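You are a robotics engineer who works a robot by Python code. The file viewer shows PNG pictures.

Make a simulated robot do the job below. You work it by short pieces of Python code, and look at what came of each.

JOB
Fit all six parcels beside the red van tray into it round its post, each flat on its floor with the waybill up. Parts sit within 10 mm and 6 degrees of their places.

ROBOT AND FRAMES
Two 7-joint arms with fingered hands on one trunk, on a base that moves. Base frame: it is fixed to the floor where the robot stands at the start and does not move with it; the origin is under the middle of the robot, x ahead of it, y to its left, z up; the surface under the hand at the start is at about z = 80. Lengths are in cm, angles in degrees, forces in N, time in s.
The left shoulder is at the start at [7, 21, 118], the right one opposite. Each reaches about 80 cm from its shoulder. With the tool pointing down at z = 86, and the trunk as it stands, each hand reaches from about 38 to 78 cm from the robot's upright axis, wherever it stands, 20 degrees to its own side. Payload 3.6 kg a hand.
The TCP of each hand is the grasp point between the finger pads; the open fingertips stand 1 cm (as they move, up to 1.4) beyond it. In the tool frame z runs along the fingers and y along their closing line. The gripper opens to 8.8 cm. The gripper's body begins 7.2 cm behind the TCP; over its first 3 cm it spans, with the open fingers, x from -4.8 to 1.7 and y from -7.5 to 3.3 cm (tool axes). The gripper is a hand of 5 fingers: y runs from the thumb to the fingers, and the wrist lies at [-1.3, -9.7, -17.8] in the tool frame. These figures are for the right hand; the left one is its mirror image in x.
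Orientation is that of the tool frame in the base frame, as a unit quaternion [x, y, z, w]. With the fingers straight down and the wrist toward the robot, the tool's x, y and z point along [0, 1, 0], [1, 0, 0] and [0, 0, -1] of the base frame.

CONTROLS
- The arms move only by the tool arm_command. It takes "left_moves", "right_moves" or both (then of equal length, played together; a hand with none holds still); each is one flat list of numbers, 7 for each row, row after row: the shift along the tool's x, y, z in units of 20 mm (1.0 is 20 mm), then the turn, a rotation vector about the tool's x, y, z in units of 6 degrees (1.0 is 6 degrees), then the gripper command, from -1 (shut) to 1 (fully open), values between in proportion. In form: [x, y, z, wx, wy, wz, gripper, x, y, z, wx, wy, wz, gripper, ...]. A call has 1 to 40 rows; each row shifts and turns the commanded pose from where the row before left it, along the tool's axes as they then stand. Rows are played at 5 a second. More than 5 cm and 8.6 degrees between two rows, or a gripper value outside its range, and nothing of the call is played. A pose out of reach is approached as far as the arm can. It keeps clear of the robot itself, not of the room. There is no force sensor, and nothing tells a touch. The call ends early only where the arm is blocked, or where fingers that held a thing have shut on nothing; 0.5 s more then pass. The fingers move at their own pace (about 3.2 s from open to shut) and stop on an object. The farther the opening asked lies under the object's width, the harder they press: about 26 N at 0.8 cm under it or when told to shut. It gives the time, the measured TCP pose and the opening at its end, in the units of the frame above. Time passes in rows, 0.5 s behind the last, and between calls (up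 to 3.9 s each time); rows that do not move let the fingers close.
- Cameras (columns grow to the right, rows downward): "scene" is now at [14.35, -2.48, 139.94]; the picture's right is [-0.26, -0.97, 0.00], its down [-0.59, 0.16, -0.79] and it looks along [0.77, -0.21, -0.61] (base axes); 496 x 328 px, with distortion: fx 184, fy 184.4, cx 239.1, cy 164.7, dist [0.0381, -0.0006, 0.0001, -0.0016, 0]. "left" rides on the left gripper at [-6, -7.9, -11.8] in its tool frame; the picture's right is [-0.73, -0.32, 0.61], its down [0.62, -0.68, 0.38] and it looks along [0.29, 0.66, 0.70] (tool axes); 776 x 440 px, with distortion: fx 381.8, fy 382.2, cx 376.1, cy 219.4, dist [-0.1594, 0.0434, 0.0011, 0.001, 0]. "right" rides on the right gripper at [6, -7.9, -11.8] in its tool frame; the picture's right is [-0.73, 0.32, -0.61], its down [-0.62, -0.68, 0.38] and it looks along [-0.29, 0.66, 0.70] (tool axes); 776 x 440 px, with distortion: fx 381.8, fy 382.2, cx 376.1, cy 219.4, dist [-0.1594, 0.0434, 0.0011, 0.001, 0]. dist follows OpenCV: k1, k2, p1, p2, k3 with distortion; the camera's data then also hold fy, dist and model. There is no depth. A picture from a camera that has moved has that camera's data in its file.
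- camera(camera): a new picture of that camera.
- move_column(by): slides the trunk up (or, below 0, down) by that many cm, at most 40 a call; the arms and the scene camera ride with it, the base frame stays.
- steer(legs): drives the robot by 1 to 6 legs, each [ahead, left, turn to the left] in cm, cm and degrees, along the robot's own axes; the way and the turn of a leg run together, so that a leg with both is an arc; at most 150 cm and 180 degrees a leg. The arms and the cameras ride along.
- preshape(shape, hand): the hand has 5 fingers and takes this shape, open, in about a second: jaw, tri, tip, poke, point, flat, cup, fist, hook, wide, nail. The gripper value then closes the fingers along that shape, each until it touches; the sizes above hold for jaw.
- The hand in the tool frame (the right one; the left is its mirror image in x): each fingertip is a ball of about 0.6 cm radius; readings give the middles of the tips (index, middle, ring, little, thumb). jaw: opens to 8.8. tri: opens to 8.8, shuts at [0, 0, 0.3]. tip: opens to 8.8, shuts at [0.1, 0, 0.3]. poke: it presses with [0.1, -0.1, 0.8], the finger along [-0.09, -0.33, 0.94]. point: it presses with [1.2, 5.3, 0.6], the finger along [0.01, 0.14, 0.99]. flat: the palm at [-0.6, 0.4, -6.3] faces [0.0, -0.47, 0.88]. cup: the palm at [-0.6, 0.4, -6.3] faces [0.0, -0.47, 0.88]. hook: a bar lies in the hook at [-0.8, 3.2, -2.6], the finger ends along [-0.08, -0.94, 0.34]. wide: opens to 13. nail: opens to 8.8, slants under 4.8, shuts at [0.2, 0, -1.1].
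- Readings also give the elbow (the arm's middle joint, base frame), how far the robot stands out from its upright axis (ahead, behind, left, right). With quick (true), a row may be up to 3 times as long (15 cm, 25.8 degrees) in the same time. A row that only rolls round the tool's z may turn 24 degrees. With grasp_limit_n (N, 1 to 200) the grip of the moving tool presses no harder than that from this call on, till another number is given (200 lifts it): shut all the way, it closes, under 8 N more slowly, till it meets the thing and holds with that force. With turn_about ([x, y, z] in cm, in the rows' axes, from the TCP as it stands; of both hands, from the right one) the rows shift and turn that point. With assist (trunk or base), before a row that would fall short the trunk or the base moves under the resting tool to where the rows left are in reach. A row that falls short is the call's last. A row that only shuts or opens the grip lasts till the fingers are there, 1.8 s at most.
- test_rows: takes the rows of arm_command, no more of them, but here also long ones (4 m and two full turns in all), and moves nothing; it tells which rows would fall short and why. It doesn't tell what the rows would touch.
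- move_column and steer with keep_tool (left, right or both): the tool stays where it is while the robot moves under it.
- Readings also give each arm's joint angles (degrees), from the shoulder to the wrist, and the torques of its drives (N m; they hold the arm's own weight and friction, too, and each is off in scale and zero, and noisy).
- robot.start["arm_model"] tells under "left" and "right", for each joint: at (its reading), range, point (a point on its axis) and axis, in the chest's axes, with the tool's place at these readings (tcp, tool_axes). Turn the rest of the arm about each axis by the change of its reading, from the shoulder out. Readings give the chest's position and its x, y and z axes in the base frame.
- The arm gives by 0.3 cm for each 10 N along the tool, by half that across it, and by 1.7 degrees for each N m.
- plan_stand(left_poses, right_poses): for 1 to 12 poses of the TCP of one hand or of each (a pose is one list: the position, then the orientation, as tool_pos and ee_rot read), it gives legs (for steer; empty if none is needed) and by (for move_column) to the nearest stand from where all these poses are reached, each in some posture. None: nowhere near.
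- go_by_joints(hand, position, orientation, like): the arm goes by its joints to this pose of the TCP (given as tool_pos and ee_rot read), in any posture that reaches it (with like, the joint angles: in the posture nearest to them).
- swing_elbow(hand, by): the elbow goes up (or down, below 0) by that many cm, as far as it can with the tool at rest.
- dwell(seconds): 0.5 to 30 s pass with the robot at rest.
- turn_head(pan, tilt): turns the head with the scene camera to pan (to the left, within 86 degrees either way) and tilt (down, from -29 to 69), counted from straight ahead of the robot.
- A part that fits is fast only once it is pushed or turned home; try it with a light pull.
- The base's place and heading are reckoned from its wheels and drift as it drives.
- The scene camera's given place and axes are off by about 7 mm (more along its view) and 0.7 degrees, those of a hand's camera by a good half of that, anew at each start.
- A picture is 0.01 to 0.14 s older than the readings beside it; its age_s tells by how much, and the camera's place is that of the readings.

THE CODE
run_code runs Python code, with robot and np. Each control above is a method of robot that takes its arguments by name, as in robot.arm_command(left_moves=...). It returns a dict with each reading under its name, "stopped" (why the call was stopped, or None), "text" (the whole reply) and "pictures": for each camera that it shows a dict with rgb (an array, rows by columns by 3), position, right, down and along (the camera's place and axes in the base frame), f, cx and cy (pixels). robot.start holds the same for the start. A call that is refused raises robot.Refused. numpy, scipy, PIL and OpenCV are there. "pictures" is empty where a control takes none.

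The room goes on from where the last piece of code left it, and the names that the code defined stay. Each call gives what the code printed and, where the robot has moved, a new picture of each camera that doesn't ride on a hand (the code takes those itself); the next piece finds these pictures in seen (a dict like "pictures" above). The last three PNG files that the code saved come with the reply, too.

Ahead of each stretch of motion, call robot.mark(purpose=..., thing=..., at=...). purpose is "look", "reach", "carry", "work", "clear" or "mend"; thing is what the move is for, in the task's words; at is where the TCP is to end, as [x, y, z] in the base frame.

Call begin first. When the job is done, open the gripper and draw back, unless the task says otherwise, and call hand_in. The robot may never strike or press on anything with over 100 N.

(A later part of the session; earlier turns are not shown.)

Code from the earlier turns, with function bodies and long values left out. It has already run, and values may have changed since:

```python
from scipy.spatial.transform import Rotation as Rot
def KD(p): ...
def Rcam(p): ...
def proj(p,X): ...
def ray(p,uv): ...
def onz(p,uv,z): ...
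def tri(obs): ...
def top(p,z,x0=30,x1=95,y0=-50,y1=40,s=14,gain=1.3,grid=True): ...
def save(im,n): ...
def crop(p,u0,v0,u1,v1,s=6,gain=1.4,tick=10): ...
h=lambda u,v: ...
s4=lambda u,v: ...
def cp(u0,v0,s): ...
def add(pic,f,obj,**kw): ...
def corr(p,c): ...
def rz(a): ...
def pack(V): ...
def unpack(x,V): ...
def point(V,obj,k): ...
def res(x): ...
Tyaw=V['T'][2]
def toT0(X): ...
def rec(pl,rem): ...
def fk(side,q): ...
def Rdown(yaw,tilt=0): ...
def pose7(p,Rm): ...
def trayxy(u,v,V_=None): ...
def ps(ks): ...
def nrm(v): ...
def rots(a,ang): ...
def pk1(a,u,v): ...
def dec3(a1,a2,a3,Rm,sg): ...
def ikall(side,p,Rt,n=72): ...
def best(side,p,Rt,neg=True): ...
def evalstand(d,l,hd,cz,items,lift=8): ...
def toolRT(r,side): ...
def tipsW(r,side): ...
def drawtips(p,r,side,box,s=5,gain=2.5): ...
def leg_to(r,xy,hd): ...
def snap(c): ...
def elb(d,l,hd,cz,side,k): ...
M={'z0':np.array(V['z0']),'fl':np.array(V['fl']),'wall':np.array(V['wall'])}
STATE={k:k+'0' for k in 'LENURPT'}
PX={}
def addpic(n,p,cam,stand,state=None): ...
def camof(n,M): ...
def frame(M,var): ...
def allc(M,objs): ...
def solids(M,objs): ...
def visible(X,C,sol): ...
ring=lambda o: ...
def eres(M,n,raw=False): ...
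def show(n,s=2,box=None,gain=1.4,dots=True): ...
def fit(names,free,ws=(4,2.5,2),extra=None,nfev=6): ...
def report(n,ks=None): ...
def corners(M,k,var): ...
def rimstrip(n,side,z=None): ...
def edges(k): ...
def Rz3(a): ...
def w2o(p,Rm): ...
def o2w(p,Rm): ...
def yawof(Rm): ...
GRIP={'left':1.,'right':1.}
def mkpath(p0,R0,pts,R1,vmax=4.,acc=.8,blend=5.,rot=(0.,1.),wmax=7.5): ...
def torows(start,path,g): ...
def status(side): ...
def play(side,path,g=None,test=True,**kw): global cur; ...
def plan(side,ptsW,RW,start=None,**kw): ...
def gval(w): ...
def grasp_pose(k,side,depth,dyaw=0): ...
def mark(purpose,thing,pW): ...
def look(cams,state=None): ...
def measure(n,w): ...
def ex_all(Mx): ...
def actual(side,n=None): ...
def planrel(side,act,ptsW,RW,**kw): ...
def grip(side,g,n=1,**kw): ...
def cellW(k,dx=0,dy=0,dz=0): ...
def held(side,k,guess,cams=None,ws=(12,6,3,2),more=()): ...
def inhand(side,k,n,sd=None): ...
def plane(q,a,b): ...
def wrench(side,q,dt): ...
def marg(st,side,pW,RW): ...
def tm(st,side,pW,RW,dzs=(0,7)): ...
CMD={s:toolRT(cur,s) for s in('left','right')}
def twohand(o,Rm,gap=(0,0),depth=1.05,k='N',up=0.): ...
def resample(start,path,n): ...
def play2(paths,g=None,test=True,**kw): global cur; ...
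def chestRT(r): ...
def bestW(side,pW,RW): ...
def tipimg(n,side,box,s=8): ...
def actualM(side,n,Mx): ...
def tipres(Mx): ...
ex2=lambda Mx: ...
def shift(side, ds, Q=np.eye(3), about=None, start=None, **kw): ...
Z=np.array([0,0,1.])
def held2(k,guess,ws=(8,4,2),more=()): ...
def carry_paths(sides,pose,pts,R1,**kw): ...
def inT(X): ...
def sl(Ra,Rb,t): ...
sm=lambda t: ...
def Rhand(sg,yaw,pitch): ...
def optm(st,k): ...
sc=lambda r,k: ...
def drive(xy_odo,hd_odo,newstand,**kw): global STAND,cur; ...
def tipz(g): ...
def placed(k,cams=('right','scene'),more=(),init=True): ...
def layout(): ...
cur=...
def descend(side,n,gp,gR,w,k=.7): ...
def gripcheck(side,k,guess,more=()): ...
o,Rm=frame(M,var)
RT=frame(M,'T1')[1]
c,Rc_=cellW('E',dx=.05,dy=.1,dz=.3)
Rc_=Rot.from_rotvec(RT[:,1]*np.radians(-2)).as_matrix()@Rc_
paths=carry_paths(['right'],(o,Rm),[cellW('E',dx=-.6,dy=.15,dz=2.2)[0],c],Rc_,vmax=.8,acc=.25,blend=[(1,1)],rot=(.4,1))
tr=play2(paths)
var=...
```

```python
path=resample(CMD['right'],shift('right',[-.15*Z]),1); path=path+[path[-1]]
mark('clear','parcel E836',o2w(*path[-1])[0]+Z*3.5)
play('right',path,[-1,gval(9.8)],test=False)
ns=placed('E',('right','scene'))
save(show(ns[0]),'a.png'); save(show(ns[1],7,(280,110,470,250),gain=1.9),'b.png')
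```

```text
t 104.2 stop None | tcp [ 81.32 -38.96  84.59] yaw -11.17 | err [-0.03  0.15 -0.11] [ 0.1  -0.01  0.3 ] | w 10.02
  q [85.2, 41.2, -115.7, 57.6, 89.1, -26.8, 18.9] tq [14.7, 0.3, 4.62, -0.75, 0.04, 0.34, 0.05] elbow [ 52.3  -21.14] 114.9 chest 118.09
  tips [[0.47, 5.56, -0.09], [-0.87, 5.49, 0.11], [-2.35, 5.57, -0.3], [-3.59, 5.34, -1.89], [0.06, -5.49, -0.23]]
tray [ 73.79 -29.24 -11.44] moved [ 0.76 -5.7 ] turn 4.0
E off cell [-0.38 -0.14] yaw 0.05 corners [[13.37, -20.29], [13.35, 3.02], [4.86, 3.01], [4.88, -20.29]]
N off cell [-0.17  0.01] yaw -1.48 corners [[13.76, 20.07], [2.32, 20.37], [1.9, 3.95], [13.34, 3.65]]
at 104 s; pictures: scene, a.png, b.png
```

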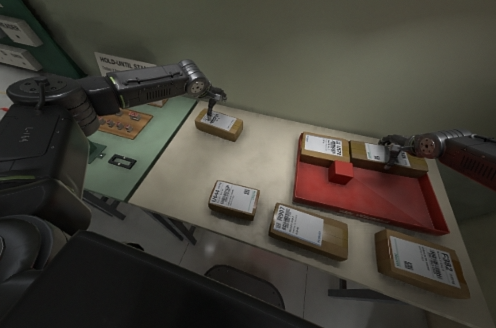

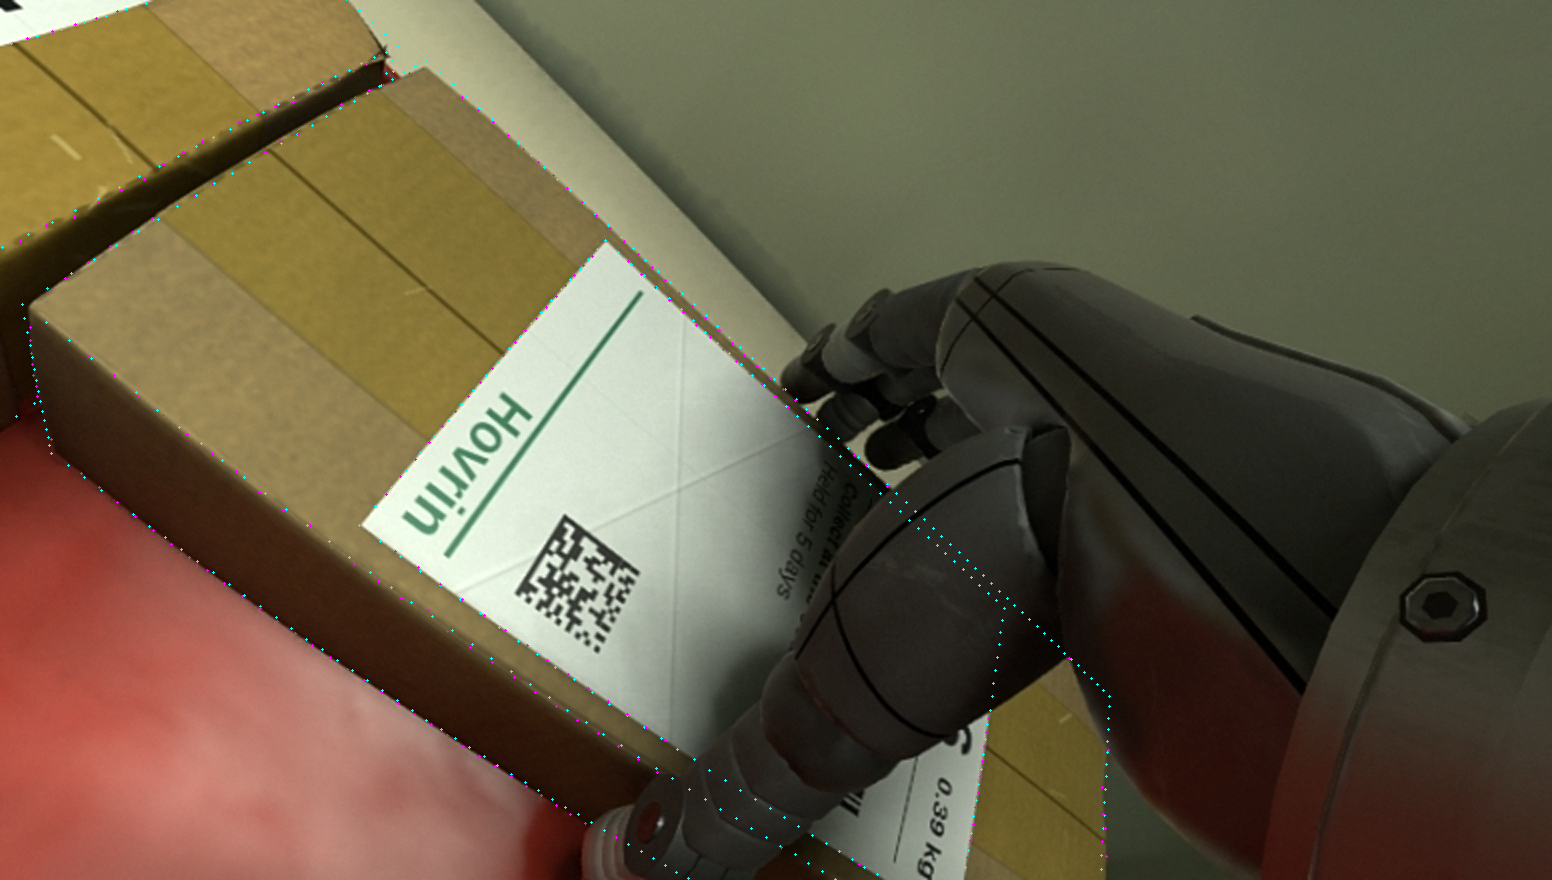

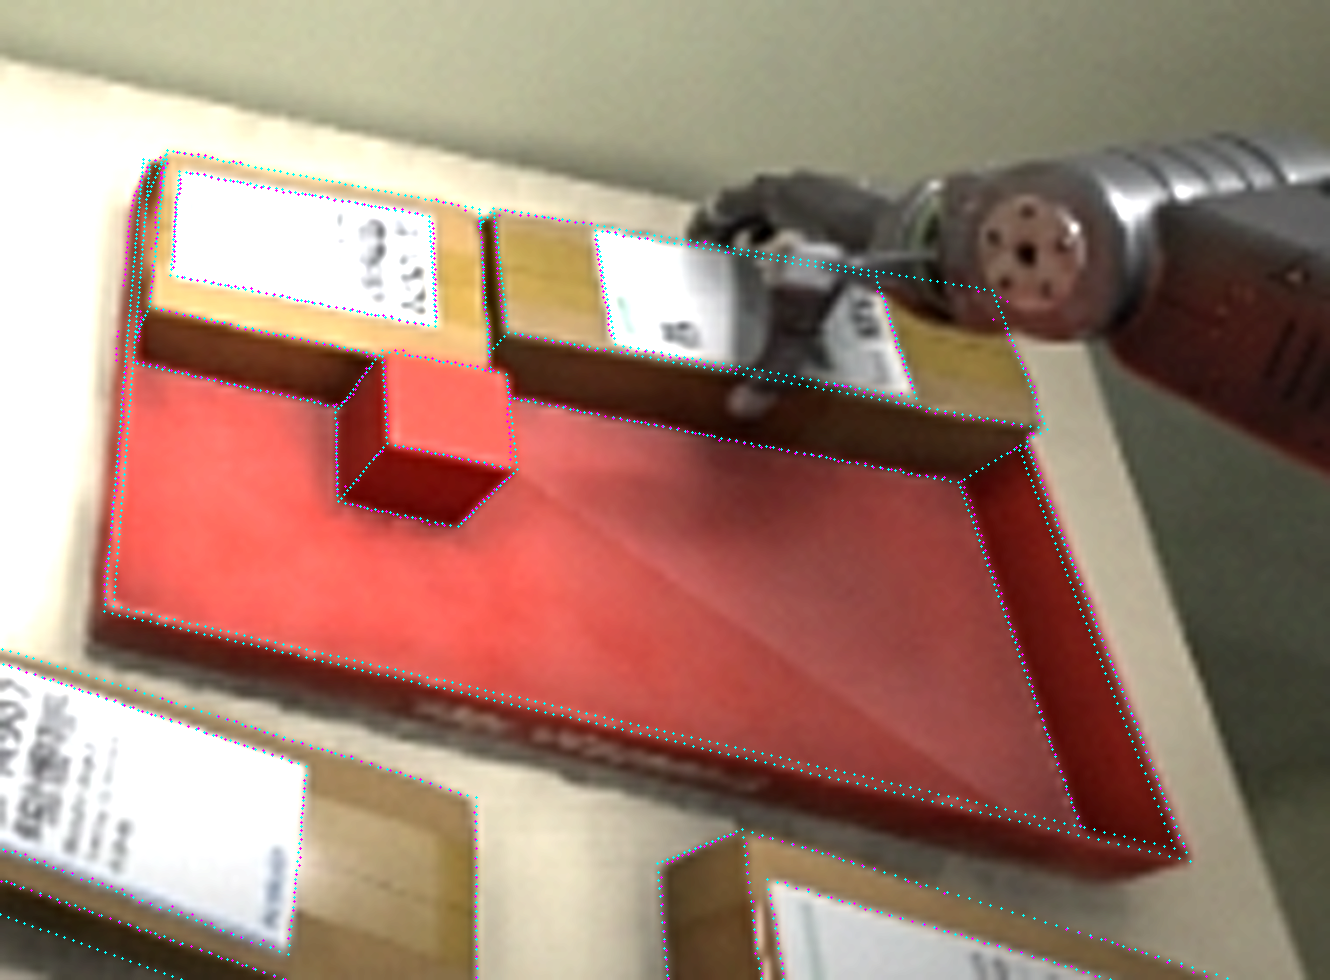

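```python
oT,RT=frame(M,'T1'); xv,yv=RT[:,0],RT[:,1]
p0,R0=o2w(*CMD['right'])
mark('work','parcel E836',p0+xv*.75+Z*.3)
play('right',plan('right',[p0+Z*.3+xv*.1,p0+Z*.3+xv*.75],R0,vmax=.3,acc=.2,blend=[(.2,.2)]),test=False)
Rp=RT@Rot.from_euler('x',13,degrees=True).as_matrix()@Rdown(0); idx=np.array([.5,5.5,-.05])
tp=oT+RT@[.4,2.2,4.7]-Rp@idx
mark('mend','red van tray',tp+yv*6.5)
p0,R0=o2w(*CMD['right'])
tr=play2({'right':plan('right',[p0-xv*.4+Z*.2,p0-xv*.4+Z*3.6,np.r_[tp[:2],p0[2]+3.6],tp],Rp,vmax=2.5,acc=.5,blend=[(.2,.3),(1.2,3),(3,2.)],rot=(.15,.85))})
if tr is None:
    ns=placed('E',('right','scene'),init=False); a=actual('right',ns[0]); print(inT(a[0]+np.array(cur['right_fingertips'])@a[1].T))
    save(show(ns[0]),'a.png'); save(show(ns[1],7,(280,110,470,250),gain=1.9),'b.png')
```

```text
t 105.5 stop None | tcp [ 82.04 -39.19  85.03] yaw -11.01 | err [-0.05  0.06  0.03] [0.19 0.06 0.46] | w 9.84
  q [84.5, 39.8, -114.2, 54.8, 91.3, -27.8, 15.9] tq [14.88, -0.01, 4.88, -0.97, 0.1, 0.48, 0.03] elbow [ 52.66 -20.34] 114.74 chest 118.09
  tips [[0.47, 5.56, -0.09], [-0.87, 5.49, 0.11], [-2.35, 5.57, -0.3], [-3.69, 5.27, -1.97], [0.04, -5.73, -0.18]]
test: 15 rows; every row is in reach
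right fingertips at the last pose, as now bent (base frame): [[74.9, -27.2, 84.8], [74.6, -28.5, 84.3], [74.4, -29.9, 84.4], [73.8, -31.6, 85.7], [63.8, -25.5, 84.8]]
t 109.3 stop None | tcp [ 69.22 -26.27  84.63] yaw -11.32 | err [0.08 0.26 0.02] [-0.17  0.11  0.12] | w 9.88
  q [87.3, 62.4, -117.4, 104.9, 48.6, -29.0, 68.0] tq [10.12, 0.17, 5.61, 0.93, -0.06, 0.29, -0.01] elbow [ 44.26 -28.39] 115.9 chest 118.11
  tips [[0.47, 5.56, -0.09], [-0.87, 5.49, 0.11], [-2.35, 5.57, -0.3], [-3.69, 5.27, -1.97], [-0.02, -5.5, -0.04]]
tray [ 73.75 -29.27 -11.83] moved [ 0.73 -5.74] turn 3.6
E off cell [-0.3   0.12] yaw 0.23 corners [[13.49, -20.01], [13.39, 3.29], [4.9, 3.26], [5.0, -20.05]]
N off cell [-0.25  0.08] yaw -1.12 corners [[13.63, 20.18], [2.19, 20.41], [1.87, 3.99], [13.31, 3.76]]
[[  0.5    2.54   4.67]
 [  0.44   1.28   4.18]
 [  0.54  -0.25   4.26]
 [  0.25  -1.93   5.59]
 [-10.55   1.97   4.51]]
at 109 s; pictures: scene, a.png, b.png
```

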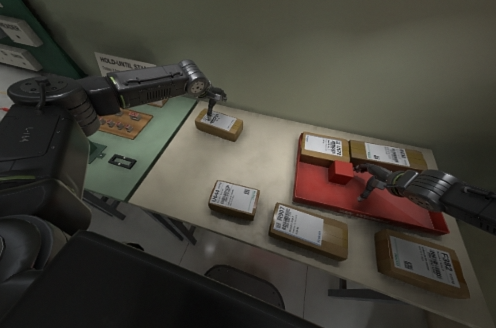

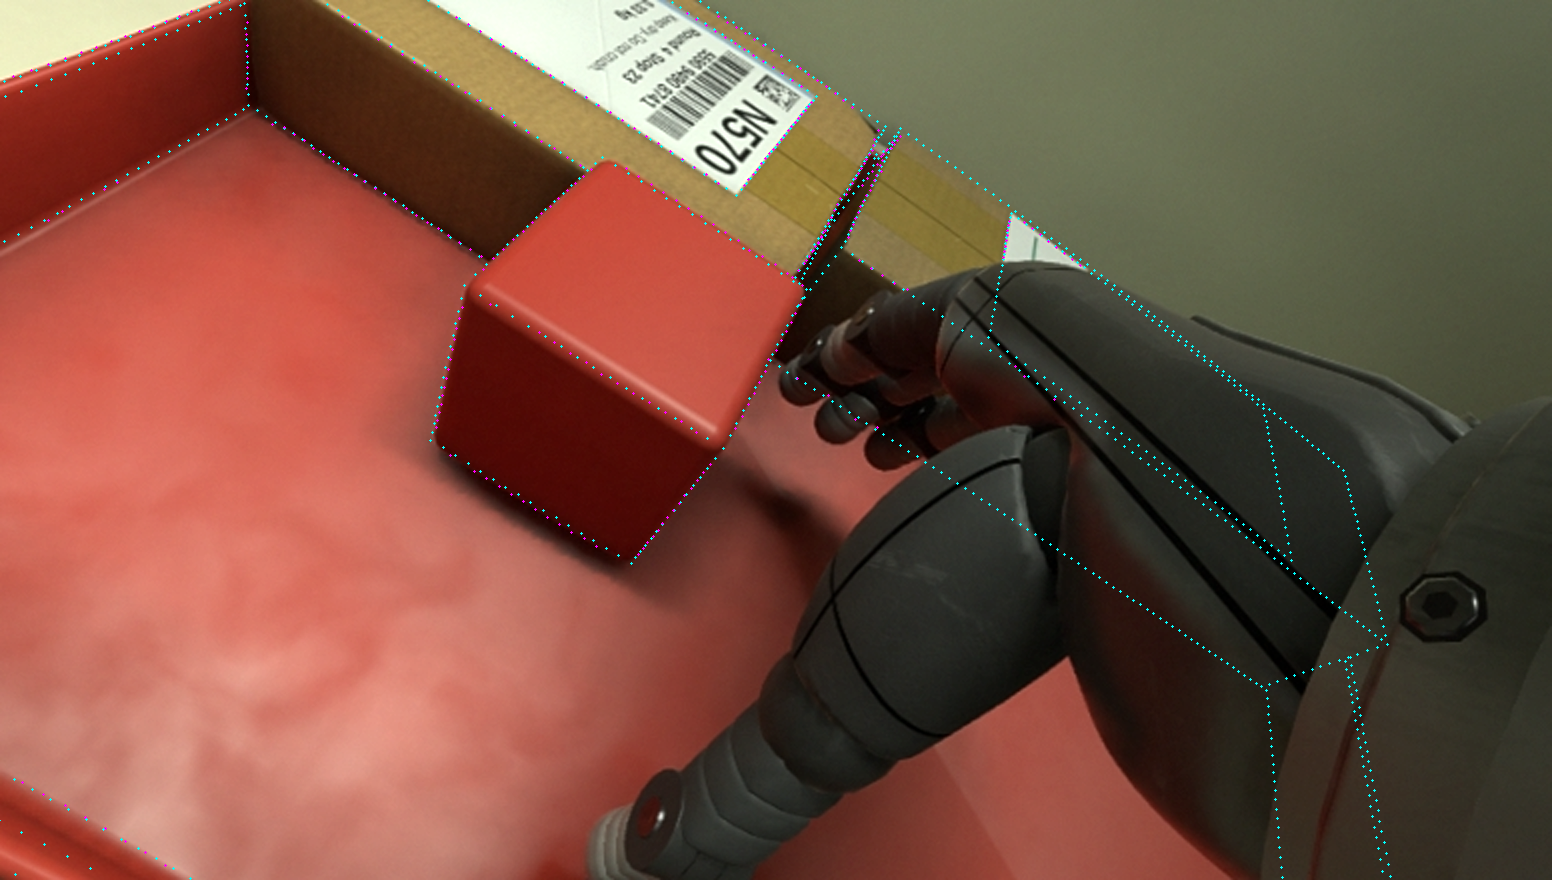

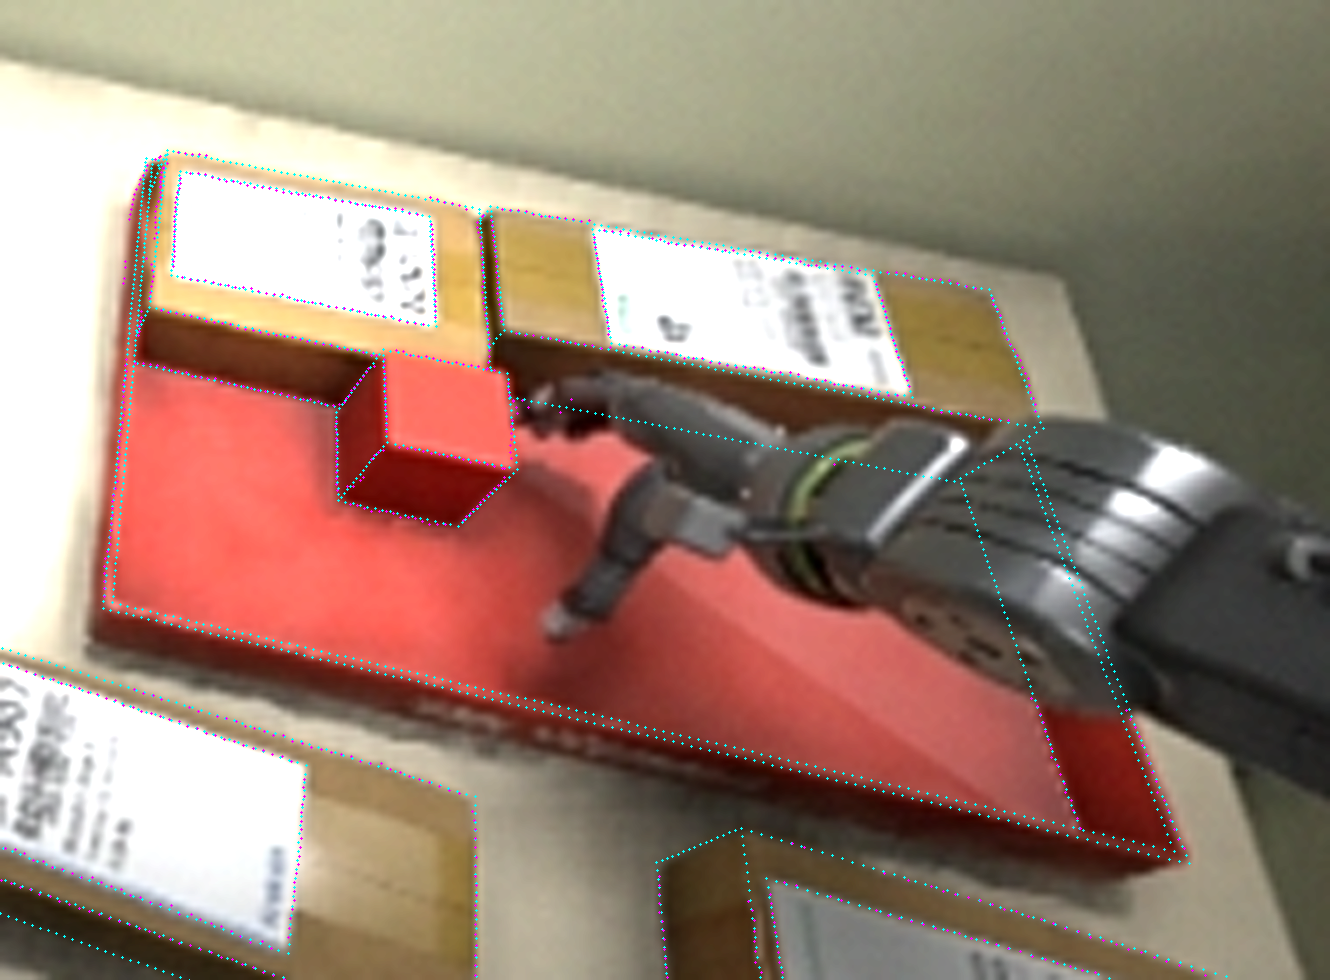

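```python
dv=np.r_[rz(Tyaw)@[-.1,5.9],0]
tr=play2({'right':shift('right',[dv],vmax=.7,acc=.25)})
T1old=M['T1'].copy()
def move_tray_guess(d,rot,about):
    for v in [STATE['T']]+[v for v in STATE.values() if v[1]=='t']:
        M[v]=np.r_[about[:2]+d[:2]+rz(rot)@(M[v][:2]-about[:2]),M[v][2]+rot]
ns=look(['right','scene']); bak={k:v.copy() for k,v in M.items()}; oT,RT=frame(M,'T1'); sc_=[]
for rot in np.arange(-9,2,1.):
    M.update({k:v.copy() for k,v in bak.items()}); move_tray_guess(dv*5.25/5.9,rot,oT+RT@[.5,3.7,0])
    measure(ns[0],4);measure(ns[1],1.5); sc_.append((sum(len(e[4]) for n in ns for e in PX[n]['ed'] if e[0] in('T','N','E','post')),rot))
print(sc_); M.update(bak); move_tray_guess(dv*5.25/5.9,max(sc_)[1],oT+RT@[.5,3.7,0])
fit(ns,['T1','Nt','Et'],ws=(6,3,2)); layout()
save(show(ns[0]),'a.png'); save(show(ns[1],6,(250,110,496,290),gain=1.9),'b.png')
```

```text
test: 12 rows; every row is in reach
right fingertips at the last pose, as now bent (base frame): [[76.4, -21.5, 84.8], [76.1, -22.8, 84.3], [75.9, -24.2, 84.3], [75.3, -25.9, 85.7], [65.5, -19.8, 84.6]]
t 112.1 stop None | tcp [ 70.59 -21.15  84.57] yaw -11.82 | err [-0.02 -0.33 -0.04] [-0.18  0.01 -0.38] | w 9.78
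  q [84.3, 56.3, -113.7, 107.7, 40.4, -36.3, 79.6] tq [10.63, -2.38, 6.33, 3.37, 0.01, 1.07, -0.02] elbow [ 46.86 -26.31] 114.87 chest 118.1
  tips [[0.62, 5.41, 0.05], [-0.87, 5.49, 0.11], [-2.35, 5.57, -0.3], [-3.69, 5.27, -1.97], [-0.02, -5.5, -0.04]]
[(400, np.float64(-9.0)), (523, np.float64(-8.0)), (623, np.float64(-7.0)), (671, np.float64(-6.0)), (689, np.float64(-5.0)), (763, np.float64(-4.0)), (785, np.float64(-3.0)), (724, np.float64(-2.0)), (664, np.float64(-1.0)), (649, np.float64(0.0)), (574, np.float64(1.0))]
tray [ 74.71 -24.55 -14.13] moved [ 0.39 -0.93] turn 1.3
E off cell [-0.17  0.11] yaw 0.52 corners [[13.68, -20.01], [13.47, 3.3], [4.98, 3.22], [5.19, -20.08]]
N off cell [-0.25  0.05] yaw -0.71 corners [[13.57, 20.19], [2.13, 20.33], [1.93, 3.91], [13.37, 3.77]]
at 112 s; pictures: scene, a.png, b.png
```

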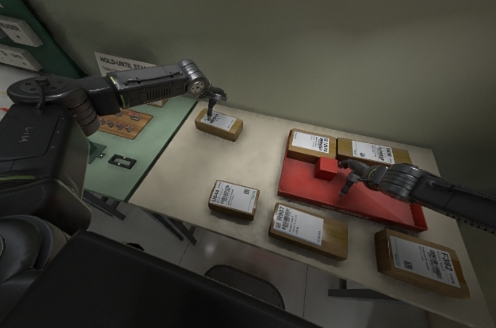

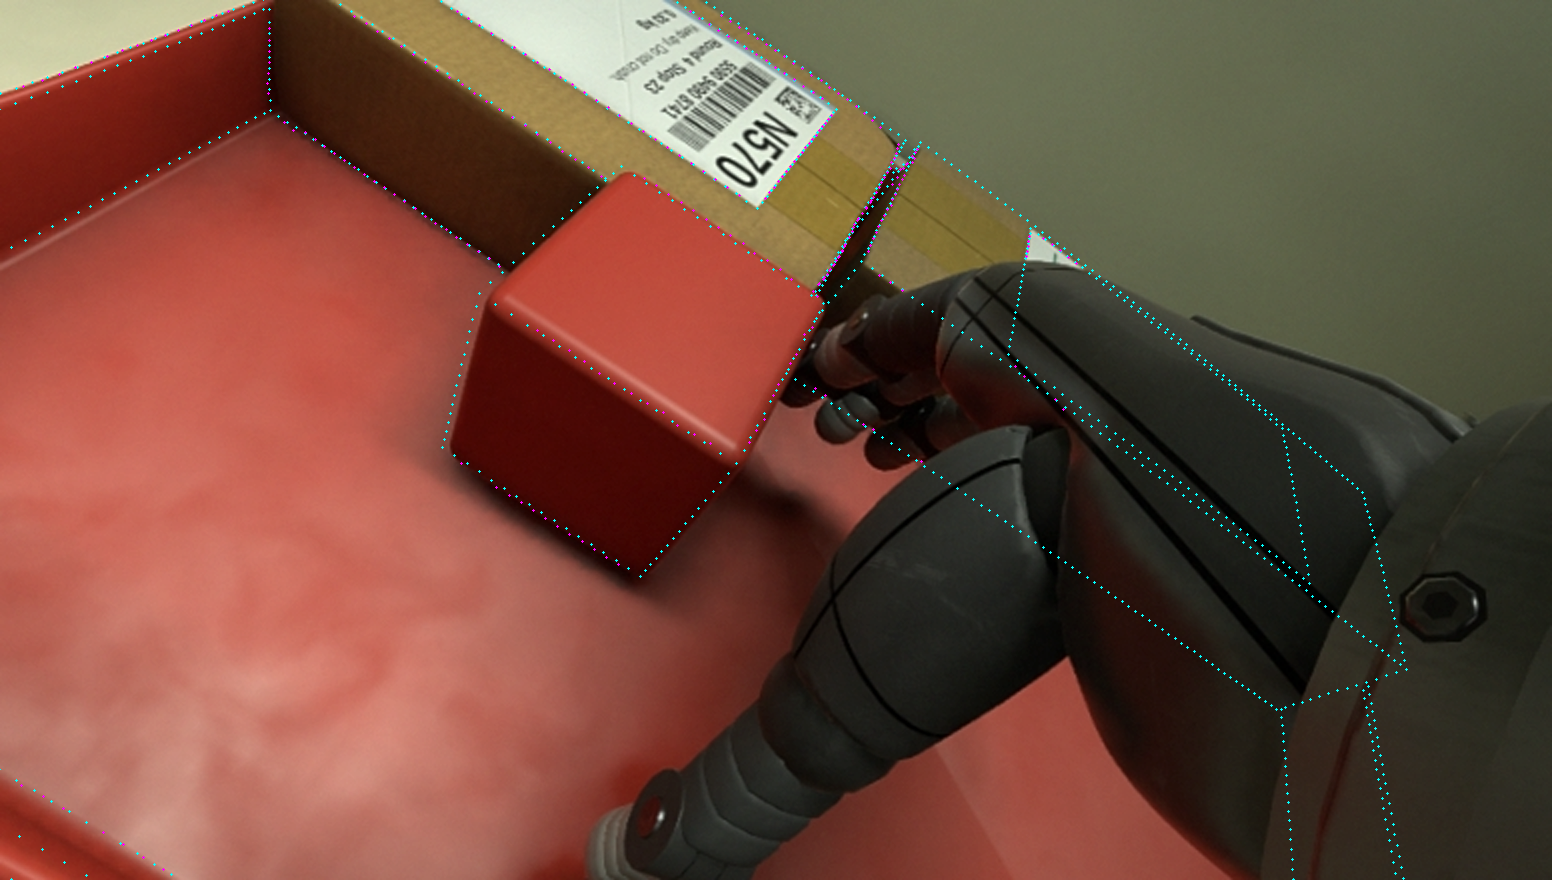

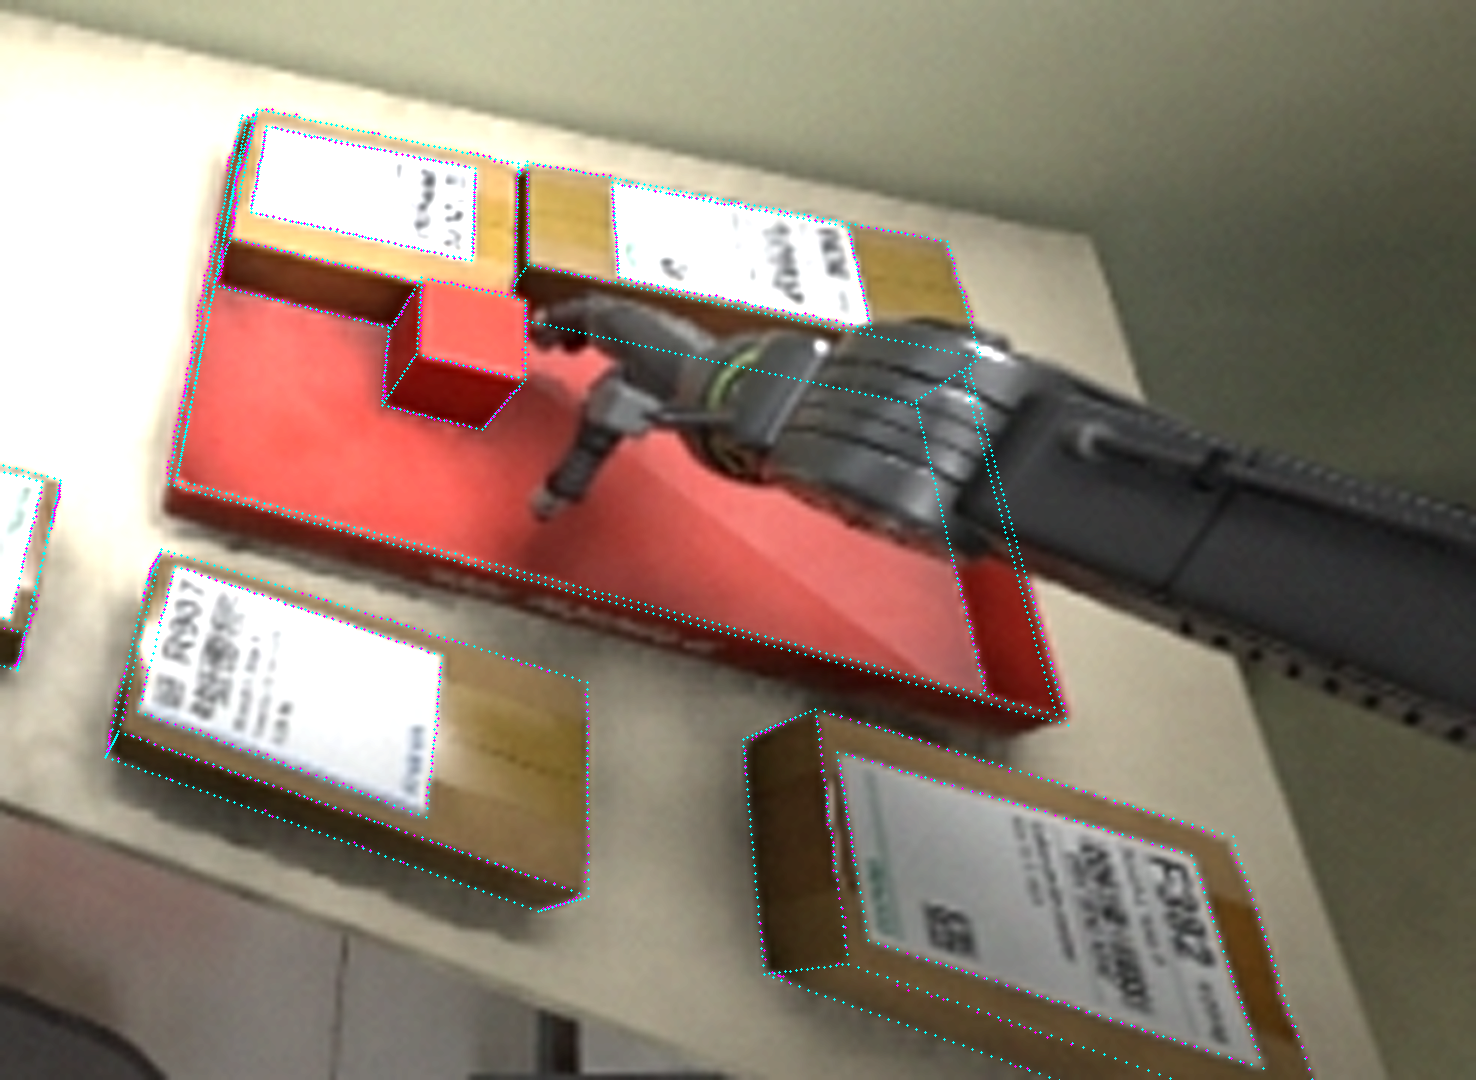

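```python
def grasp2(k,side,topz,ycen,dyaw=0):
    o,Rm=frame(M,STATE[k]);Rg=Rdown(M[STATE[k]][2]+dyaw)
    return o+Z*M['sh'+k][2]-Rg@[.5 if side=='left' else -.5,ycen,topz],Rg
gp,gR=grasp2('P','right',-1.5,.5)
cc,Rcc=chestRT(cur)
for dz in (0,5,10):
    p,Q=w2o(gp+Z*dz,gR); Qs,mg,Es=ikall('right',Rcc.T@(p-cc),Rcc.T@Q,72)
    for i in np.where((mg>0)&(Qs[:,5]<0))[0]:
        e=cc+Rcc@Es[i]; print(dz,round(mg[i]),Qs[i].round(),toT0(e),round(e[2]))
oT,RT=frame(M,'T1'); xv,yv=RT[:,0],RT[:,1]; p0,R0=o2w(*CMD['right'])
path=plan('right',[p0-yv*1.1+Z*.3,p0-yv*1.5+Z*6,gp+Z*7,gp+Z*4.5],gR,vmax=3.2,acc=.6,blend=[(.5,.5),(3,5),(5,2.5)],rot=(.1,.8))
tr=play2({'right':path},test='only')
```

```text
.] [ 17.5  -17.97] 94
0 5 [-26.  25.  32. 130.  41. -76.  -6.] [ 18.17 -16.27] 93
0 2 [-23.  21.  33. 130.  40. -79. -10.] [ 18.99 -14.54] 91
0 2 [ 100.   -1.  135.  130.  -40.  -79. -146.] [58.66 -4.21] 121
0 5 [ 103.    2.  137.  130.  -41.  -76. -149.] [58.3  -5.82] 123
0 8 [ 106.    5.  139.  130.  -42.  -73. -153.] [57.78 -7.48] 124
0 6 [ 109.    9.  141.  130.  -43.  -70. -156.] [57.11 -9.18] 126
0 4 [ 112.   12.  143.  130.  -43.  -66. -160.] [ 56.29 -10.9 ] 127
0 2 [ 114.   16.  145.  130.  -44.  -63. -164.] [ 55.33 -12.65] 128
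0 1 [ 117.   20.  146.  130.  -44.  -60. -167.] [ 54.24 -14.39] 129
0 3 [162.  69. 144. 130.  -7. -28. 112.] [ 32.6  -31.47] 126
0 14 [ 19. 102. -65. 130.  14. -29.  83.] [ 27.42 -32.62] 122
0 14 [ 41. 101. -85. 130.  20. -30.  74.] [ 25.84 -32.7 ] 120
0 14 [  65.  101. -105.  130.   25.  -32.   65.] [ 24.34 -32.63] 119
0 14 [  85.  103. -122.  130.   29.  -34.   58.] [ 22.95 -32.41] 117
0 13 [  99.  106. -134.  130.   33.  -36.   51.] [ 21.66 -32.04] 115
0 6 [ 109.  109. -141.  130.   36.  -39.   45.] [ 20.5  -31.52] 113
0 1 [ 117.  112. -146.  130.   38.  -42.   39.] [ 19.47 -30.86] 111
0 1 [-50. 141. -28. 130. -40. -44. 171.] [ 47.06 -22.65] 131
0 6 [-47. 138. -28. 130. -38. -42. 166.] [ 45.36 -24.12] 131
0 12 [-44. 134. -28. 130. -36. -39. 160.] [ 43.61 -25.51] 131
0 14 [-41. 130. -28. 130. -33. -36. 154.] [ 41.8 -26.8] 130
0 14 [-38. 126. -28. 130. -29. -34. 147.] [ 39.97 -27.98] 130
0 14 [-34. 122. -29. 130. -24. -32. 139.] [ 38.12 -29.04] 129
0 14 [-30. 118. -30. 130. -19. -30. 131.] [ 36.26 -29.99] 128
0 14 [-25. 114. -32. 130. -13. -29. 122.] [ 34.42 -30.8 ] 127
0 14 [-18. 111. -36. 130.  -7. -28. 112.] [ 32.6  -31.47] 126
0 14 [-10. 107. -42. 130.   0. -28. 102.] [ 30.82 -32.  ] 125
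0 14 [  2. 104. -51. 130.   7. -28.  92.] [ 29.09 -32.38] 123
5 2 [-64.  64.  46. 135.  49. -50.  32.] [ 17.94 -30.33] 111
5 8 [-58.  61.  42. 135.  50. -54.  28.] [ 17.44 -29.55] 109
5 9 [-52.  57.  39. 135.  50. -57.  24.] [ 17.1  -28.64] 107
5 9 [-47.  54.  37. 135.  50. -61.  20.] [ 16.91 -27.61] 105
5 9 [-43.  50.  36. 135.  50. -65.  17.] [ 16.88 -26.46] 103
5 9 [-39.  46.  35. 135.  50. -68.  14.] [ 17.01 -25.22] 101
5 9 [-35.  43.  35. 135.  49. -72.  11.] [ 17.3  -23.88] 99
5 6 [-32.  39.  35. 135.  48. -75.   7.] [ 17.75 -22.46] 97
5 2 [-28.  35.  35. 135.  47. -79.   4.] [ 18.34 -20.96] 96
5 3 [ 109.   -3.  130.  135.  -48.  -78. -144.] [57.82 -3.31] 126
5 7 [ 112.   -0.  132.  135.  -49.  -74. -147.] [57.23 -4.81] 128
5 9 [ 115.    3.  134.  135.  -49.  -71. -150.] [56.48 -6.36] 129
5 9 [ 119.    6.  136.  135.  -50.  -67. -153.] [55.59 -7.97] 131
5 9 [ 122.   10.  138.  135.  -50.  -63. -157.] [54.57 -9.61] 132
5 8 [ 125.   13.  139.  135.  -50.  -60. -160.] [ 53.42 -11.28] 133
5 6 [ 128.   16.  141.  135.  -50.  -56. -164.] [ 52.15 -12.96] 134
5 4 [ 131.   20.  142.  135.  -49.  -53. -168.] [ 50.77 -14.65] 135
5 1 [ 134.   23.  143.  135.  -49.  -49. -171.] [ 49.29 -16.31] 135
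5 2 [146.  38. 145. 135. -40. -36. 169.] [ 42.62 -22.6 ] 136
5 2 [149.  42. 145. 135. -37. -33. 162.] [ 40.83 -24.01] 136
5 2 [153.  45. 145. 135. -32. -30. 155.] [ 39.02 -25.34] 135
5 3 [157.  49. 144. 135. -26. -28. 146.] [ 37.19 -26.58] 134
5 4 [161.  53. 143. 135. -19. -26. 136.] [ 35.37 -27.71] 134
5 4 [166.  56. 141. 135. -11. -25. 126.] [ 33.57 -28.73] 133
5 9 [ 26. 109. -65. 135.  29. -29.  72.] [ 25.31 -31.89] 125
5 9 [ 40. 107. -76. 135.  34. -31.  64.] [ 23.89 -32.11] 123
5 9 [ 55. 107. -88. 135.  38. -34.  57.] [ 22.58 -32.17] 122
5 9 [  71.  107. -101.  135.   42.  -37.   51.] [ 21.39 -32.09] 120
5 9 [  85.  108. -112.  135.   44.  -40.   45.] [ 20.32 -31.86] 118
5 9 [  97.  110. -122.  135.   46.  -43.   40.] [ 19.39 -31.49] 115
5 9 [ 107.  113. -129.  135.   48.  -47.   36.] [ 18.59 -30.98] 113
5 9 [ 116.  116. -134.  135.   49.  -50.   32.] [ 17.94 -30.33] 111
5 9 [ 122.  119. -138.  135.   50.  -54.   28.] [ 17.44 -29.55] 109
5 6 [ 128.  123. -141.  135.   50.  -57.   24.] [ 17.1  -28.64] 107
5 4 [ 133.  126. -143.  135.   50.  -61.   20.] [ 16.91 -27.61] 105
5 3 [ 137.  130. -144.  135.   50.  -65.   17.] [ 16.88 -26.46] 103
5 2 [ 141.  134. -145.  135.   50.  -68.   14.] [ 17.01 -25.22] 101
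5 2 [ 145.  137. -145.  135.   49.  -72.   11.] [ 17.3  -23.88] 99
5 2 [ 148.  141. -145.  135.   48.  -75.    7.] [ 17.75 -22.46] 97
5 2 [ 152.  145. -145.  135.   47.  -79.    4.] [ 18.34 -20.96] 96
5 3 [-34. 142. -35. 135. -40. -36. 169.] [ 42.62 -22.6 ] 136
5 9 [-31. 138. -35. 135. -37. -33. 162.] [ 40.83 -24.01] 136
5 9 [-27. 135. -35. 135. -32. -30. 155.] [ 39.02 -25.34] 135
5 9 [-23. 131. -36. 135. -26. -28. 146.] [ 37.19 -26.58] 134
5 9 [-19. 127. -37. 135. -19. -26. 136.] [ 35.37 -27.71] 134
5 9 [-14. 124. -39. 135. -11. -25. 126.] [ 33.57 -28.73] 133
5 9 [ -9. 120. -41. 135.  -3. -24. 114.] [ 31.8  -29.63] 131
5 9 [ -2. 117. -45. 135.   6. -24. 103.] [ 30.08 -30.4 ] 130
5 9 [  5. 114. -50. 135.  14. -25.  92.] [ 28.41 -31.04] 129
5 9 [ 15. 111. -56. 135.  22. -27.  82.] [ 26.82 -31.54] 127
10 6 [-60.  61.  54. 138.  58. -61.  27.] [ 17.48 -29.9 ] 110
10 6 [-53.  59.  50. 138.  58. -65.  24.] [ 17.48 -29.18] 108
10 6 [-46.  56.  47. 138.  58. -69.  21.] [ 17.64 -28.33] 106
10 6 [-41.  52.  44. 138.  57. -73.  18.] [ 17.95 -27.37] 104
10 4 [-36.  49.  42. 138.  56. -77.  16.] [ 18.41 -26.3 ] 102
10 0 [-31.  46.  41. 138.  55. -81.  13.] [ 19.02 -25.12] 100
10 2 [ 114.   -8.  122.  138.  -56.  -79. -138.] [56.8  -0.91] 129
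10 6 [ 118.   -5.  125.  138.  -57.  -75. -141.] [56.04 -2.18] 131
10 6 [ 122.   -3.  127.  138.  -57.  -71. -143.] [55.15 -3.53] 133
10 6 [ 125.    0.  129.  138.  -58.  -67. -146.] [54.13 -4.95] 134
10 6 [ 129.    3.  131.  138.  -58.  -63. -149.] [52.98 -6.43] 136
10 6 [ 132.    6.  133.  138.  -58.  -59. -152.] [51.72 -7.96] 137
10 6 [ 136.    9.  134.  138.  -58.  -55. -155.] [50.36 -9.53] 138
10 6 [ 139.   13.  136.  138.  -58.  -50. -158.] [ 48.9  -11.13] 139
10 6 [ 142.   16.  137.  138.  -57.  -46. -161.] [ 47.35 -12.74] 140
10 6 [ 145.   19.  138.  138.  -56.  -42. -165.] [ 45.74 -14.36] 140
10 3 [ 149.   23.  139.  138.  -54.  -39. -169.] [ 44.06 -15.96] 140
10 6 [162.  37. 140. 138. -39. -24. 166.] [ 37.02 -22.03] 140
10 4 [166.  40. 140. 138. -31. -22. 156.] [ 35.25 -23.4 ] 139
10 0 [170.  44. 139. 138. -22. -19. 144.] [ 33.49 -24.7 ] 138
10 6 [ 33. 115. -62. 138.  47. -29.  59.] [ 22.84 -30.82] 128
10 6 [ 43. 113. -69. 138.  51. -33.  53.] [ 21.69 -31.19] 126
10 6 [ 54. 112. -78. 138.  54. -37.  48.] [ 20.67 -31.43] 124
10 6 [ 67. 111. -87. 138.  55. -41.  43.] [ 19.78 -31.52] 122
10 6 [ 79. 112. -97. 138.  57. -45.  39.] [ 19.02 -31.47] 119
10 6 [  91.  112. -106.  138.   58.  -49.   36.] [ 18.41 -31.29] 117
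10 6 [ 102.  114. -114.  138.   58.  -53.   33.] [ 17.95 -30.96] 115
10 6 [ 112.  116. -121.  138.   58.  -57.   29.] [ 17.64 -30.5 ] 113
10 6 [ 120.  119. -126.  138.   58.  -61.   27.] [ 17.48 -29.9 ] 110
10 6 [ 127.  121. -130.  138.   58.  -65.   24.] [ 17.48 -29.18] 108
10 6 [ 134.  124. -133.  138.   58.  -69.   21.] [ 17.64 -28.33] 106
10 6 [ 139.  128. -136.  138.   57.  -73.   18.] [ 17.95 -27.37] 104
10 4 [ 144.  131. -138.  138.   56.  -77.   16.] [ 18.41 -26.3 ] 102
10 0 [ 149.  134. -139.  138.   55.  -81.   13.] [ 19.02 -25.12] 100
10 4 [-18. 143. -40. 138. -39. -24. 166.] [ 37.02 -22.03] 140
10 6 [-14. 140. -40. 138. -31. -22. 156.] [ 35.25 -23.4 ] 139
10 6 [-10. 136. -41. 138. -22. -19. 144.] [ 33.49 -24.7 ] 138
10 6 [ -6. 133. -42. 138. -10. -18. 130.] [ 31.77 -25.9 ] 137
10 6 [ -1. 130. -43. 138.   3. -18. 114.] [ 30.09 -27.01] 136
10 6 [  4. 126. -45. 138.  16. -19.  99.] [ 28.47 -28.01] 135
10 6 [ 10. 123. -48. 138.  27. -21.  86.] [ 26.93 -28.9 ] 133
10 6 [ 16. 120. -51. 138.  36. -23.  75.] [ 25.47 -29.67] 132
10 6 [ 24. 118. -56. 138.  42. -26.  66.] [ 24.1  -30.31] 130
test: 16 rows; every row is in reach
right fingertips at the last pose, as now bent (base frame): [[53.1, -35.3, 88.4], [52.8, -36.7, 88.3], [52.5, -38.1, 88.7], [51.8, -39.4, 90.4], [42.5, -32.8, 88.5]]
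at 112 s; pictures: scene
```

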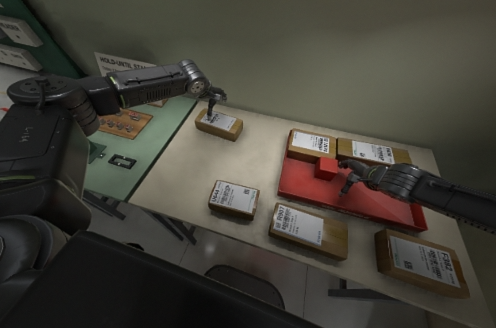

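```python
import inspect
for p_,R_ in path: print(o2w(p_,R_)[0].round(1), end=' ')
mark('reach','parcel F382',gp)
play2({'right':path},g={'right':[GRIP['right']]*4+[1.]*(len(path)-4)})
ns=look(['right','scene'])
g0={v:M[v].copy() for v in ['P0','T1','Nt','Et']}
fit(ns,['P0','T1','Nt','Et'],ws=(8,4,2),extra=lambda Mx:np.concatenate([(Mx[v]-g0[v])/[.5,.5,2] for v in g0])); layout()
print({v:M[v].round(2) for v in g0}); print(cur['right_fingertips'])
save(show(ns[0]),'a.png'); save(show(ns[1],3,(120,50,496,328)),'b.png')
```

```text
[ 70.5 -21.1  84.7] [ 70.4 -21.9  85.1] [ 70.3 -22.   86.6] [ 70.2 -22.2  88.5] [ 68.7 -23.1  90.2] [ 66.1 -24.5  90.7] [ 63.4 -25.9  90.7] [ 60.8 -27.3  90.8] [ 58.1 -28.7  90.8] [ 55.4 -30.1  90.9] [ 52.8 -31.5  90.9] [ 50.6 -32.7  90.9] [ 48.8 -33.7  90.5] [ 47.8 -34.2  89.6] [ 47.5 -34.3  88.8] [ 47.5 -34.4  88.5] test: 16 rows; every row is in reach
right fingertips at the last pose, as now bent (base frame): [[53.1, -35.3, 88.4], [52.8, -36.7, 88.3], [52.5, -38.1, 88.7], [51.8, -39.4, 90.4], [42.5, -32.8, 88.5]]
t 116.0 stop None | tcp [ 47.42 -34.35  88.45] yaw -15.74 | err [-0.08  0.01 -0.05] [ 0.07 -0.09  0.24] | w 12.96
  q [94.6, 110.3, -120.9, 134.7, 44.7, -41.4, 41.6] tq [1.98, -1.33, 4.71, 2.5, -0.14, 0.34, 0.07] elbow [ 19.49 -31.39] 116.12 chest 118.13
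  tips [[0.45, 7.02, -1.23], [-0.88, 7.05, -1.1], [-2.2, 7.08, -1.38], [-3.95, 6.6, -3.26], [-0.04, -7.11, -1.24]]
tray [ 74.65 -24.54 -14.41] moved [ 0.33 -0.94] turn 1.1
E off cell [-0.1  0.2] yaw 0.91 corners [[13.83, -19.88], [13.46, 3.42], [4.97, 3.29], [5.34, -20.02]]
N off cell [-0.27  0.09] yaw -0.61 corners [[13.54, 20.24], [2.09, 20.36], [1.92, 3.94], [13.36, 3.82]]
{'P0': array([ 47.86, -34.96, -15.99]), 'T1': array([ 74.65, -24.54, -14.41]), 'Nt': array([ 85.14, -14.75, -15.02]), 'Et': array([  81.68,  -34.91, -103.49])}
[[0.45, 7.02, -1.23], [-0.88, 7.05, -1.1], [-2.2, 7.08, -1.38], [-3.95, 6.6, -3.26], [-0.04, -7.11, -1.24]]
at 116 s; pictures: scene, a.png, b.png
```

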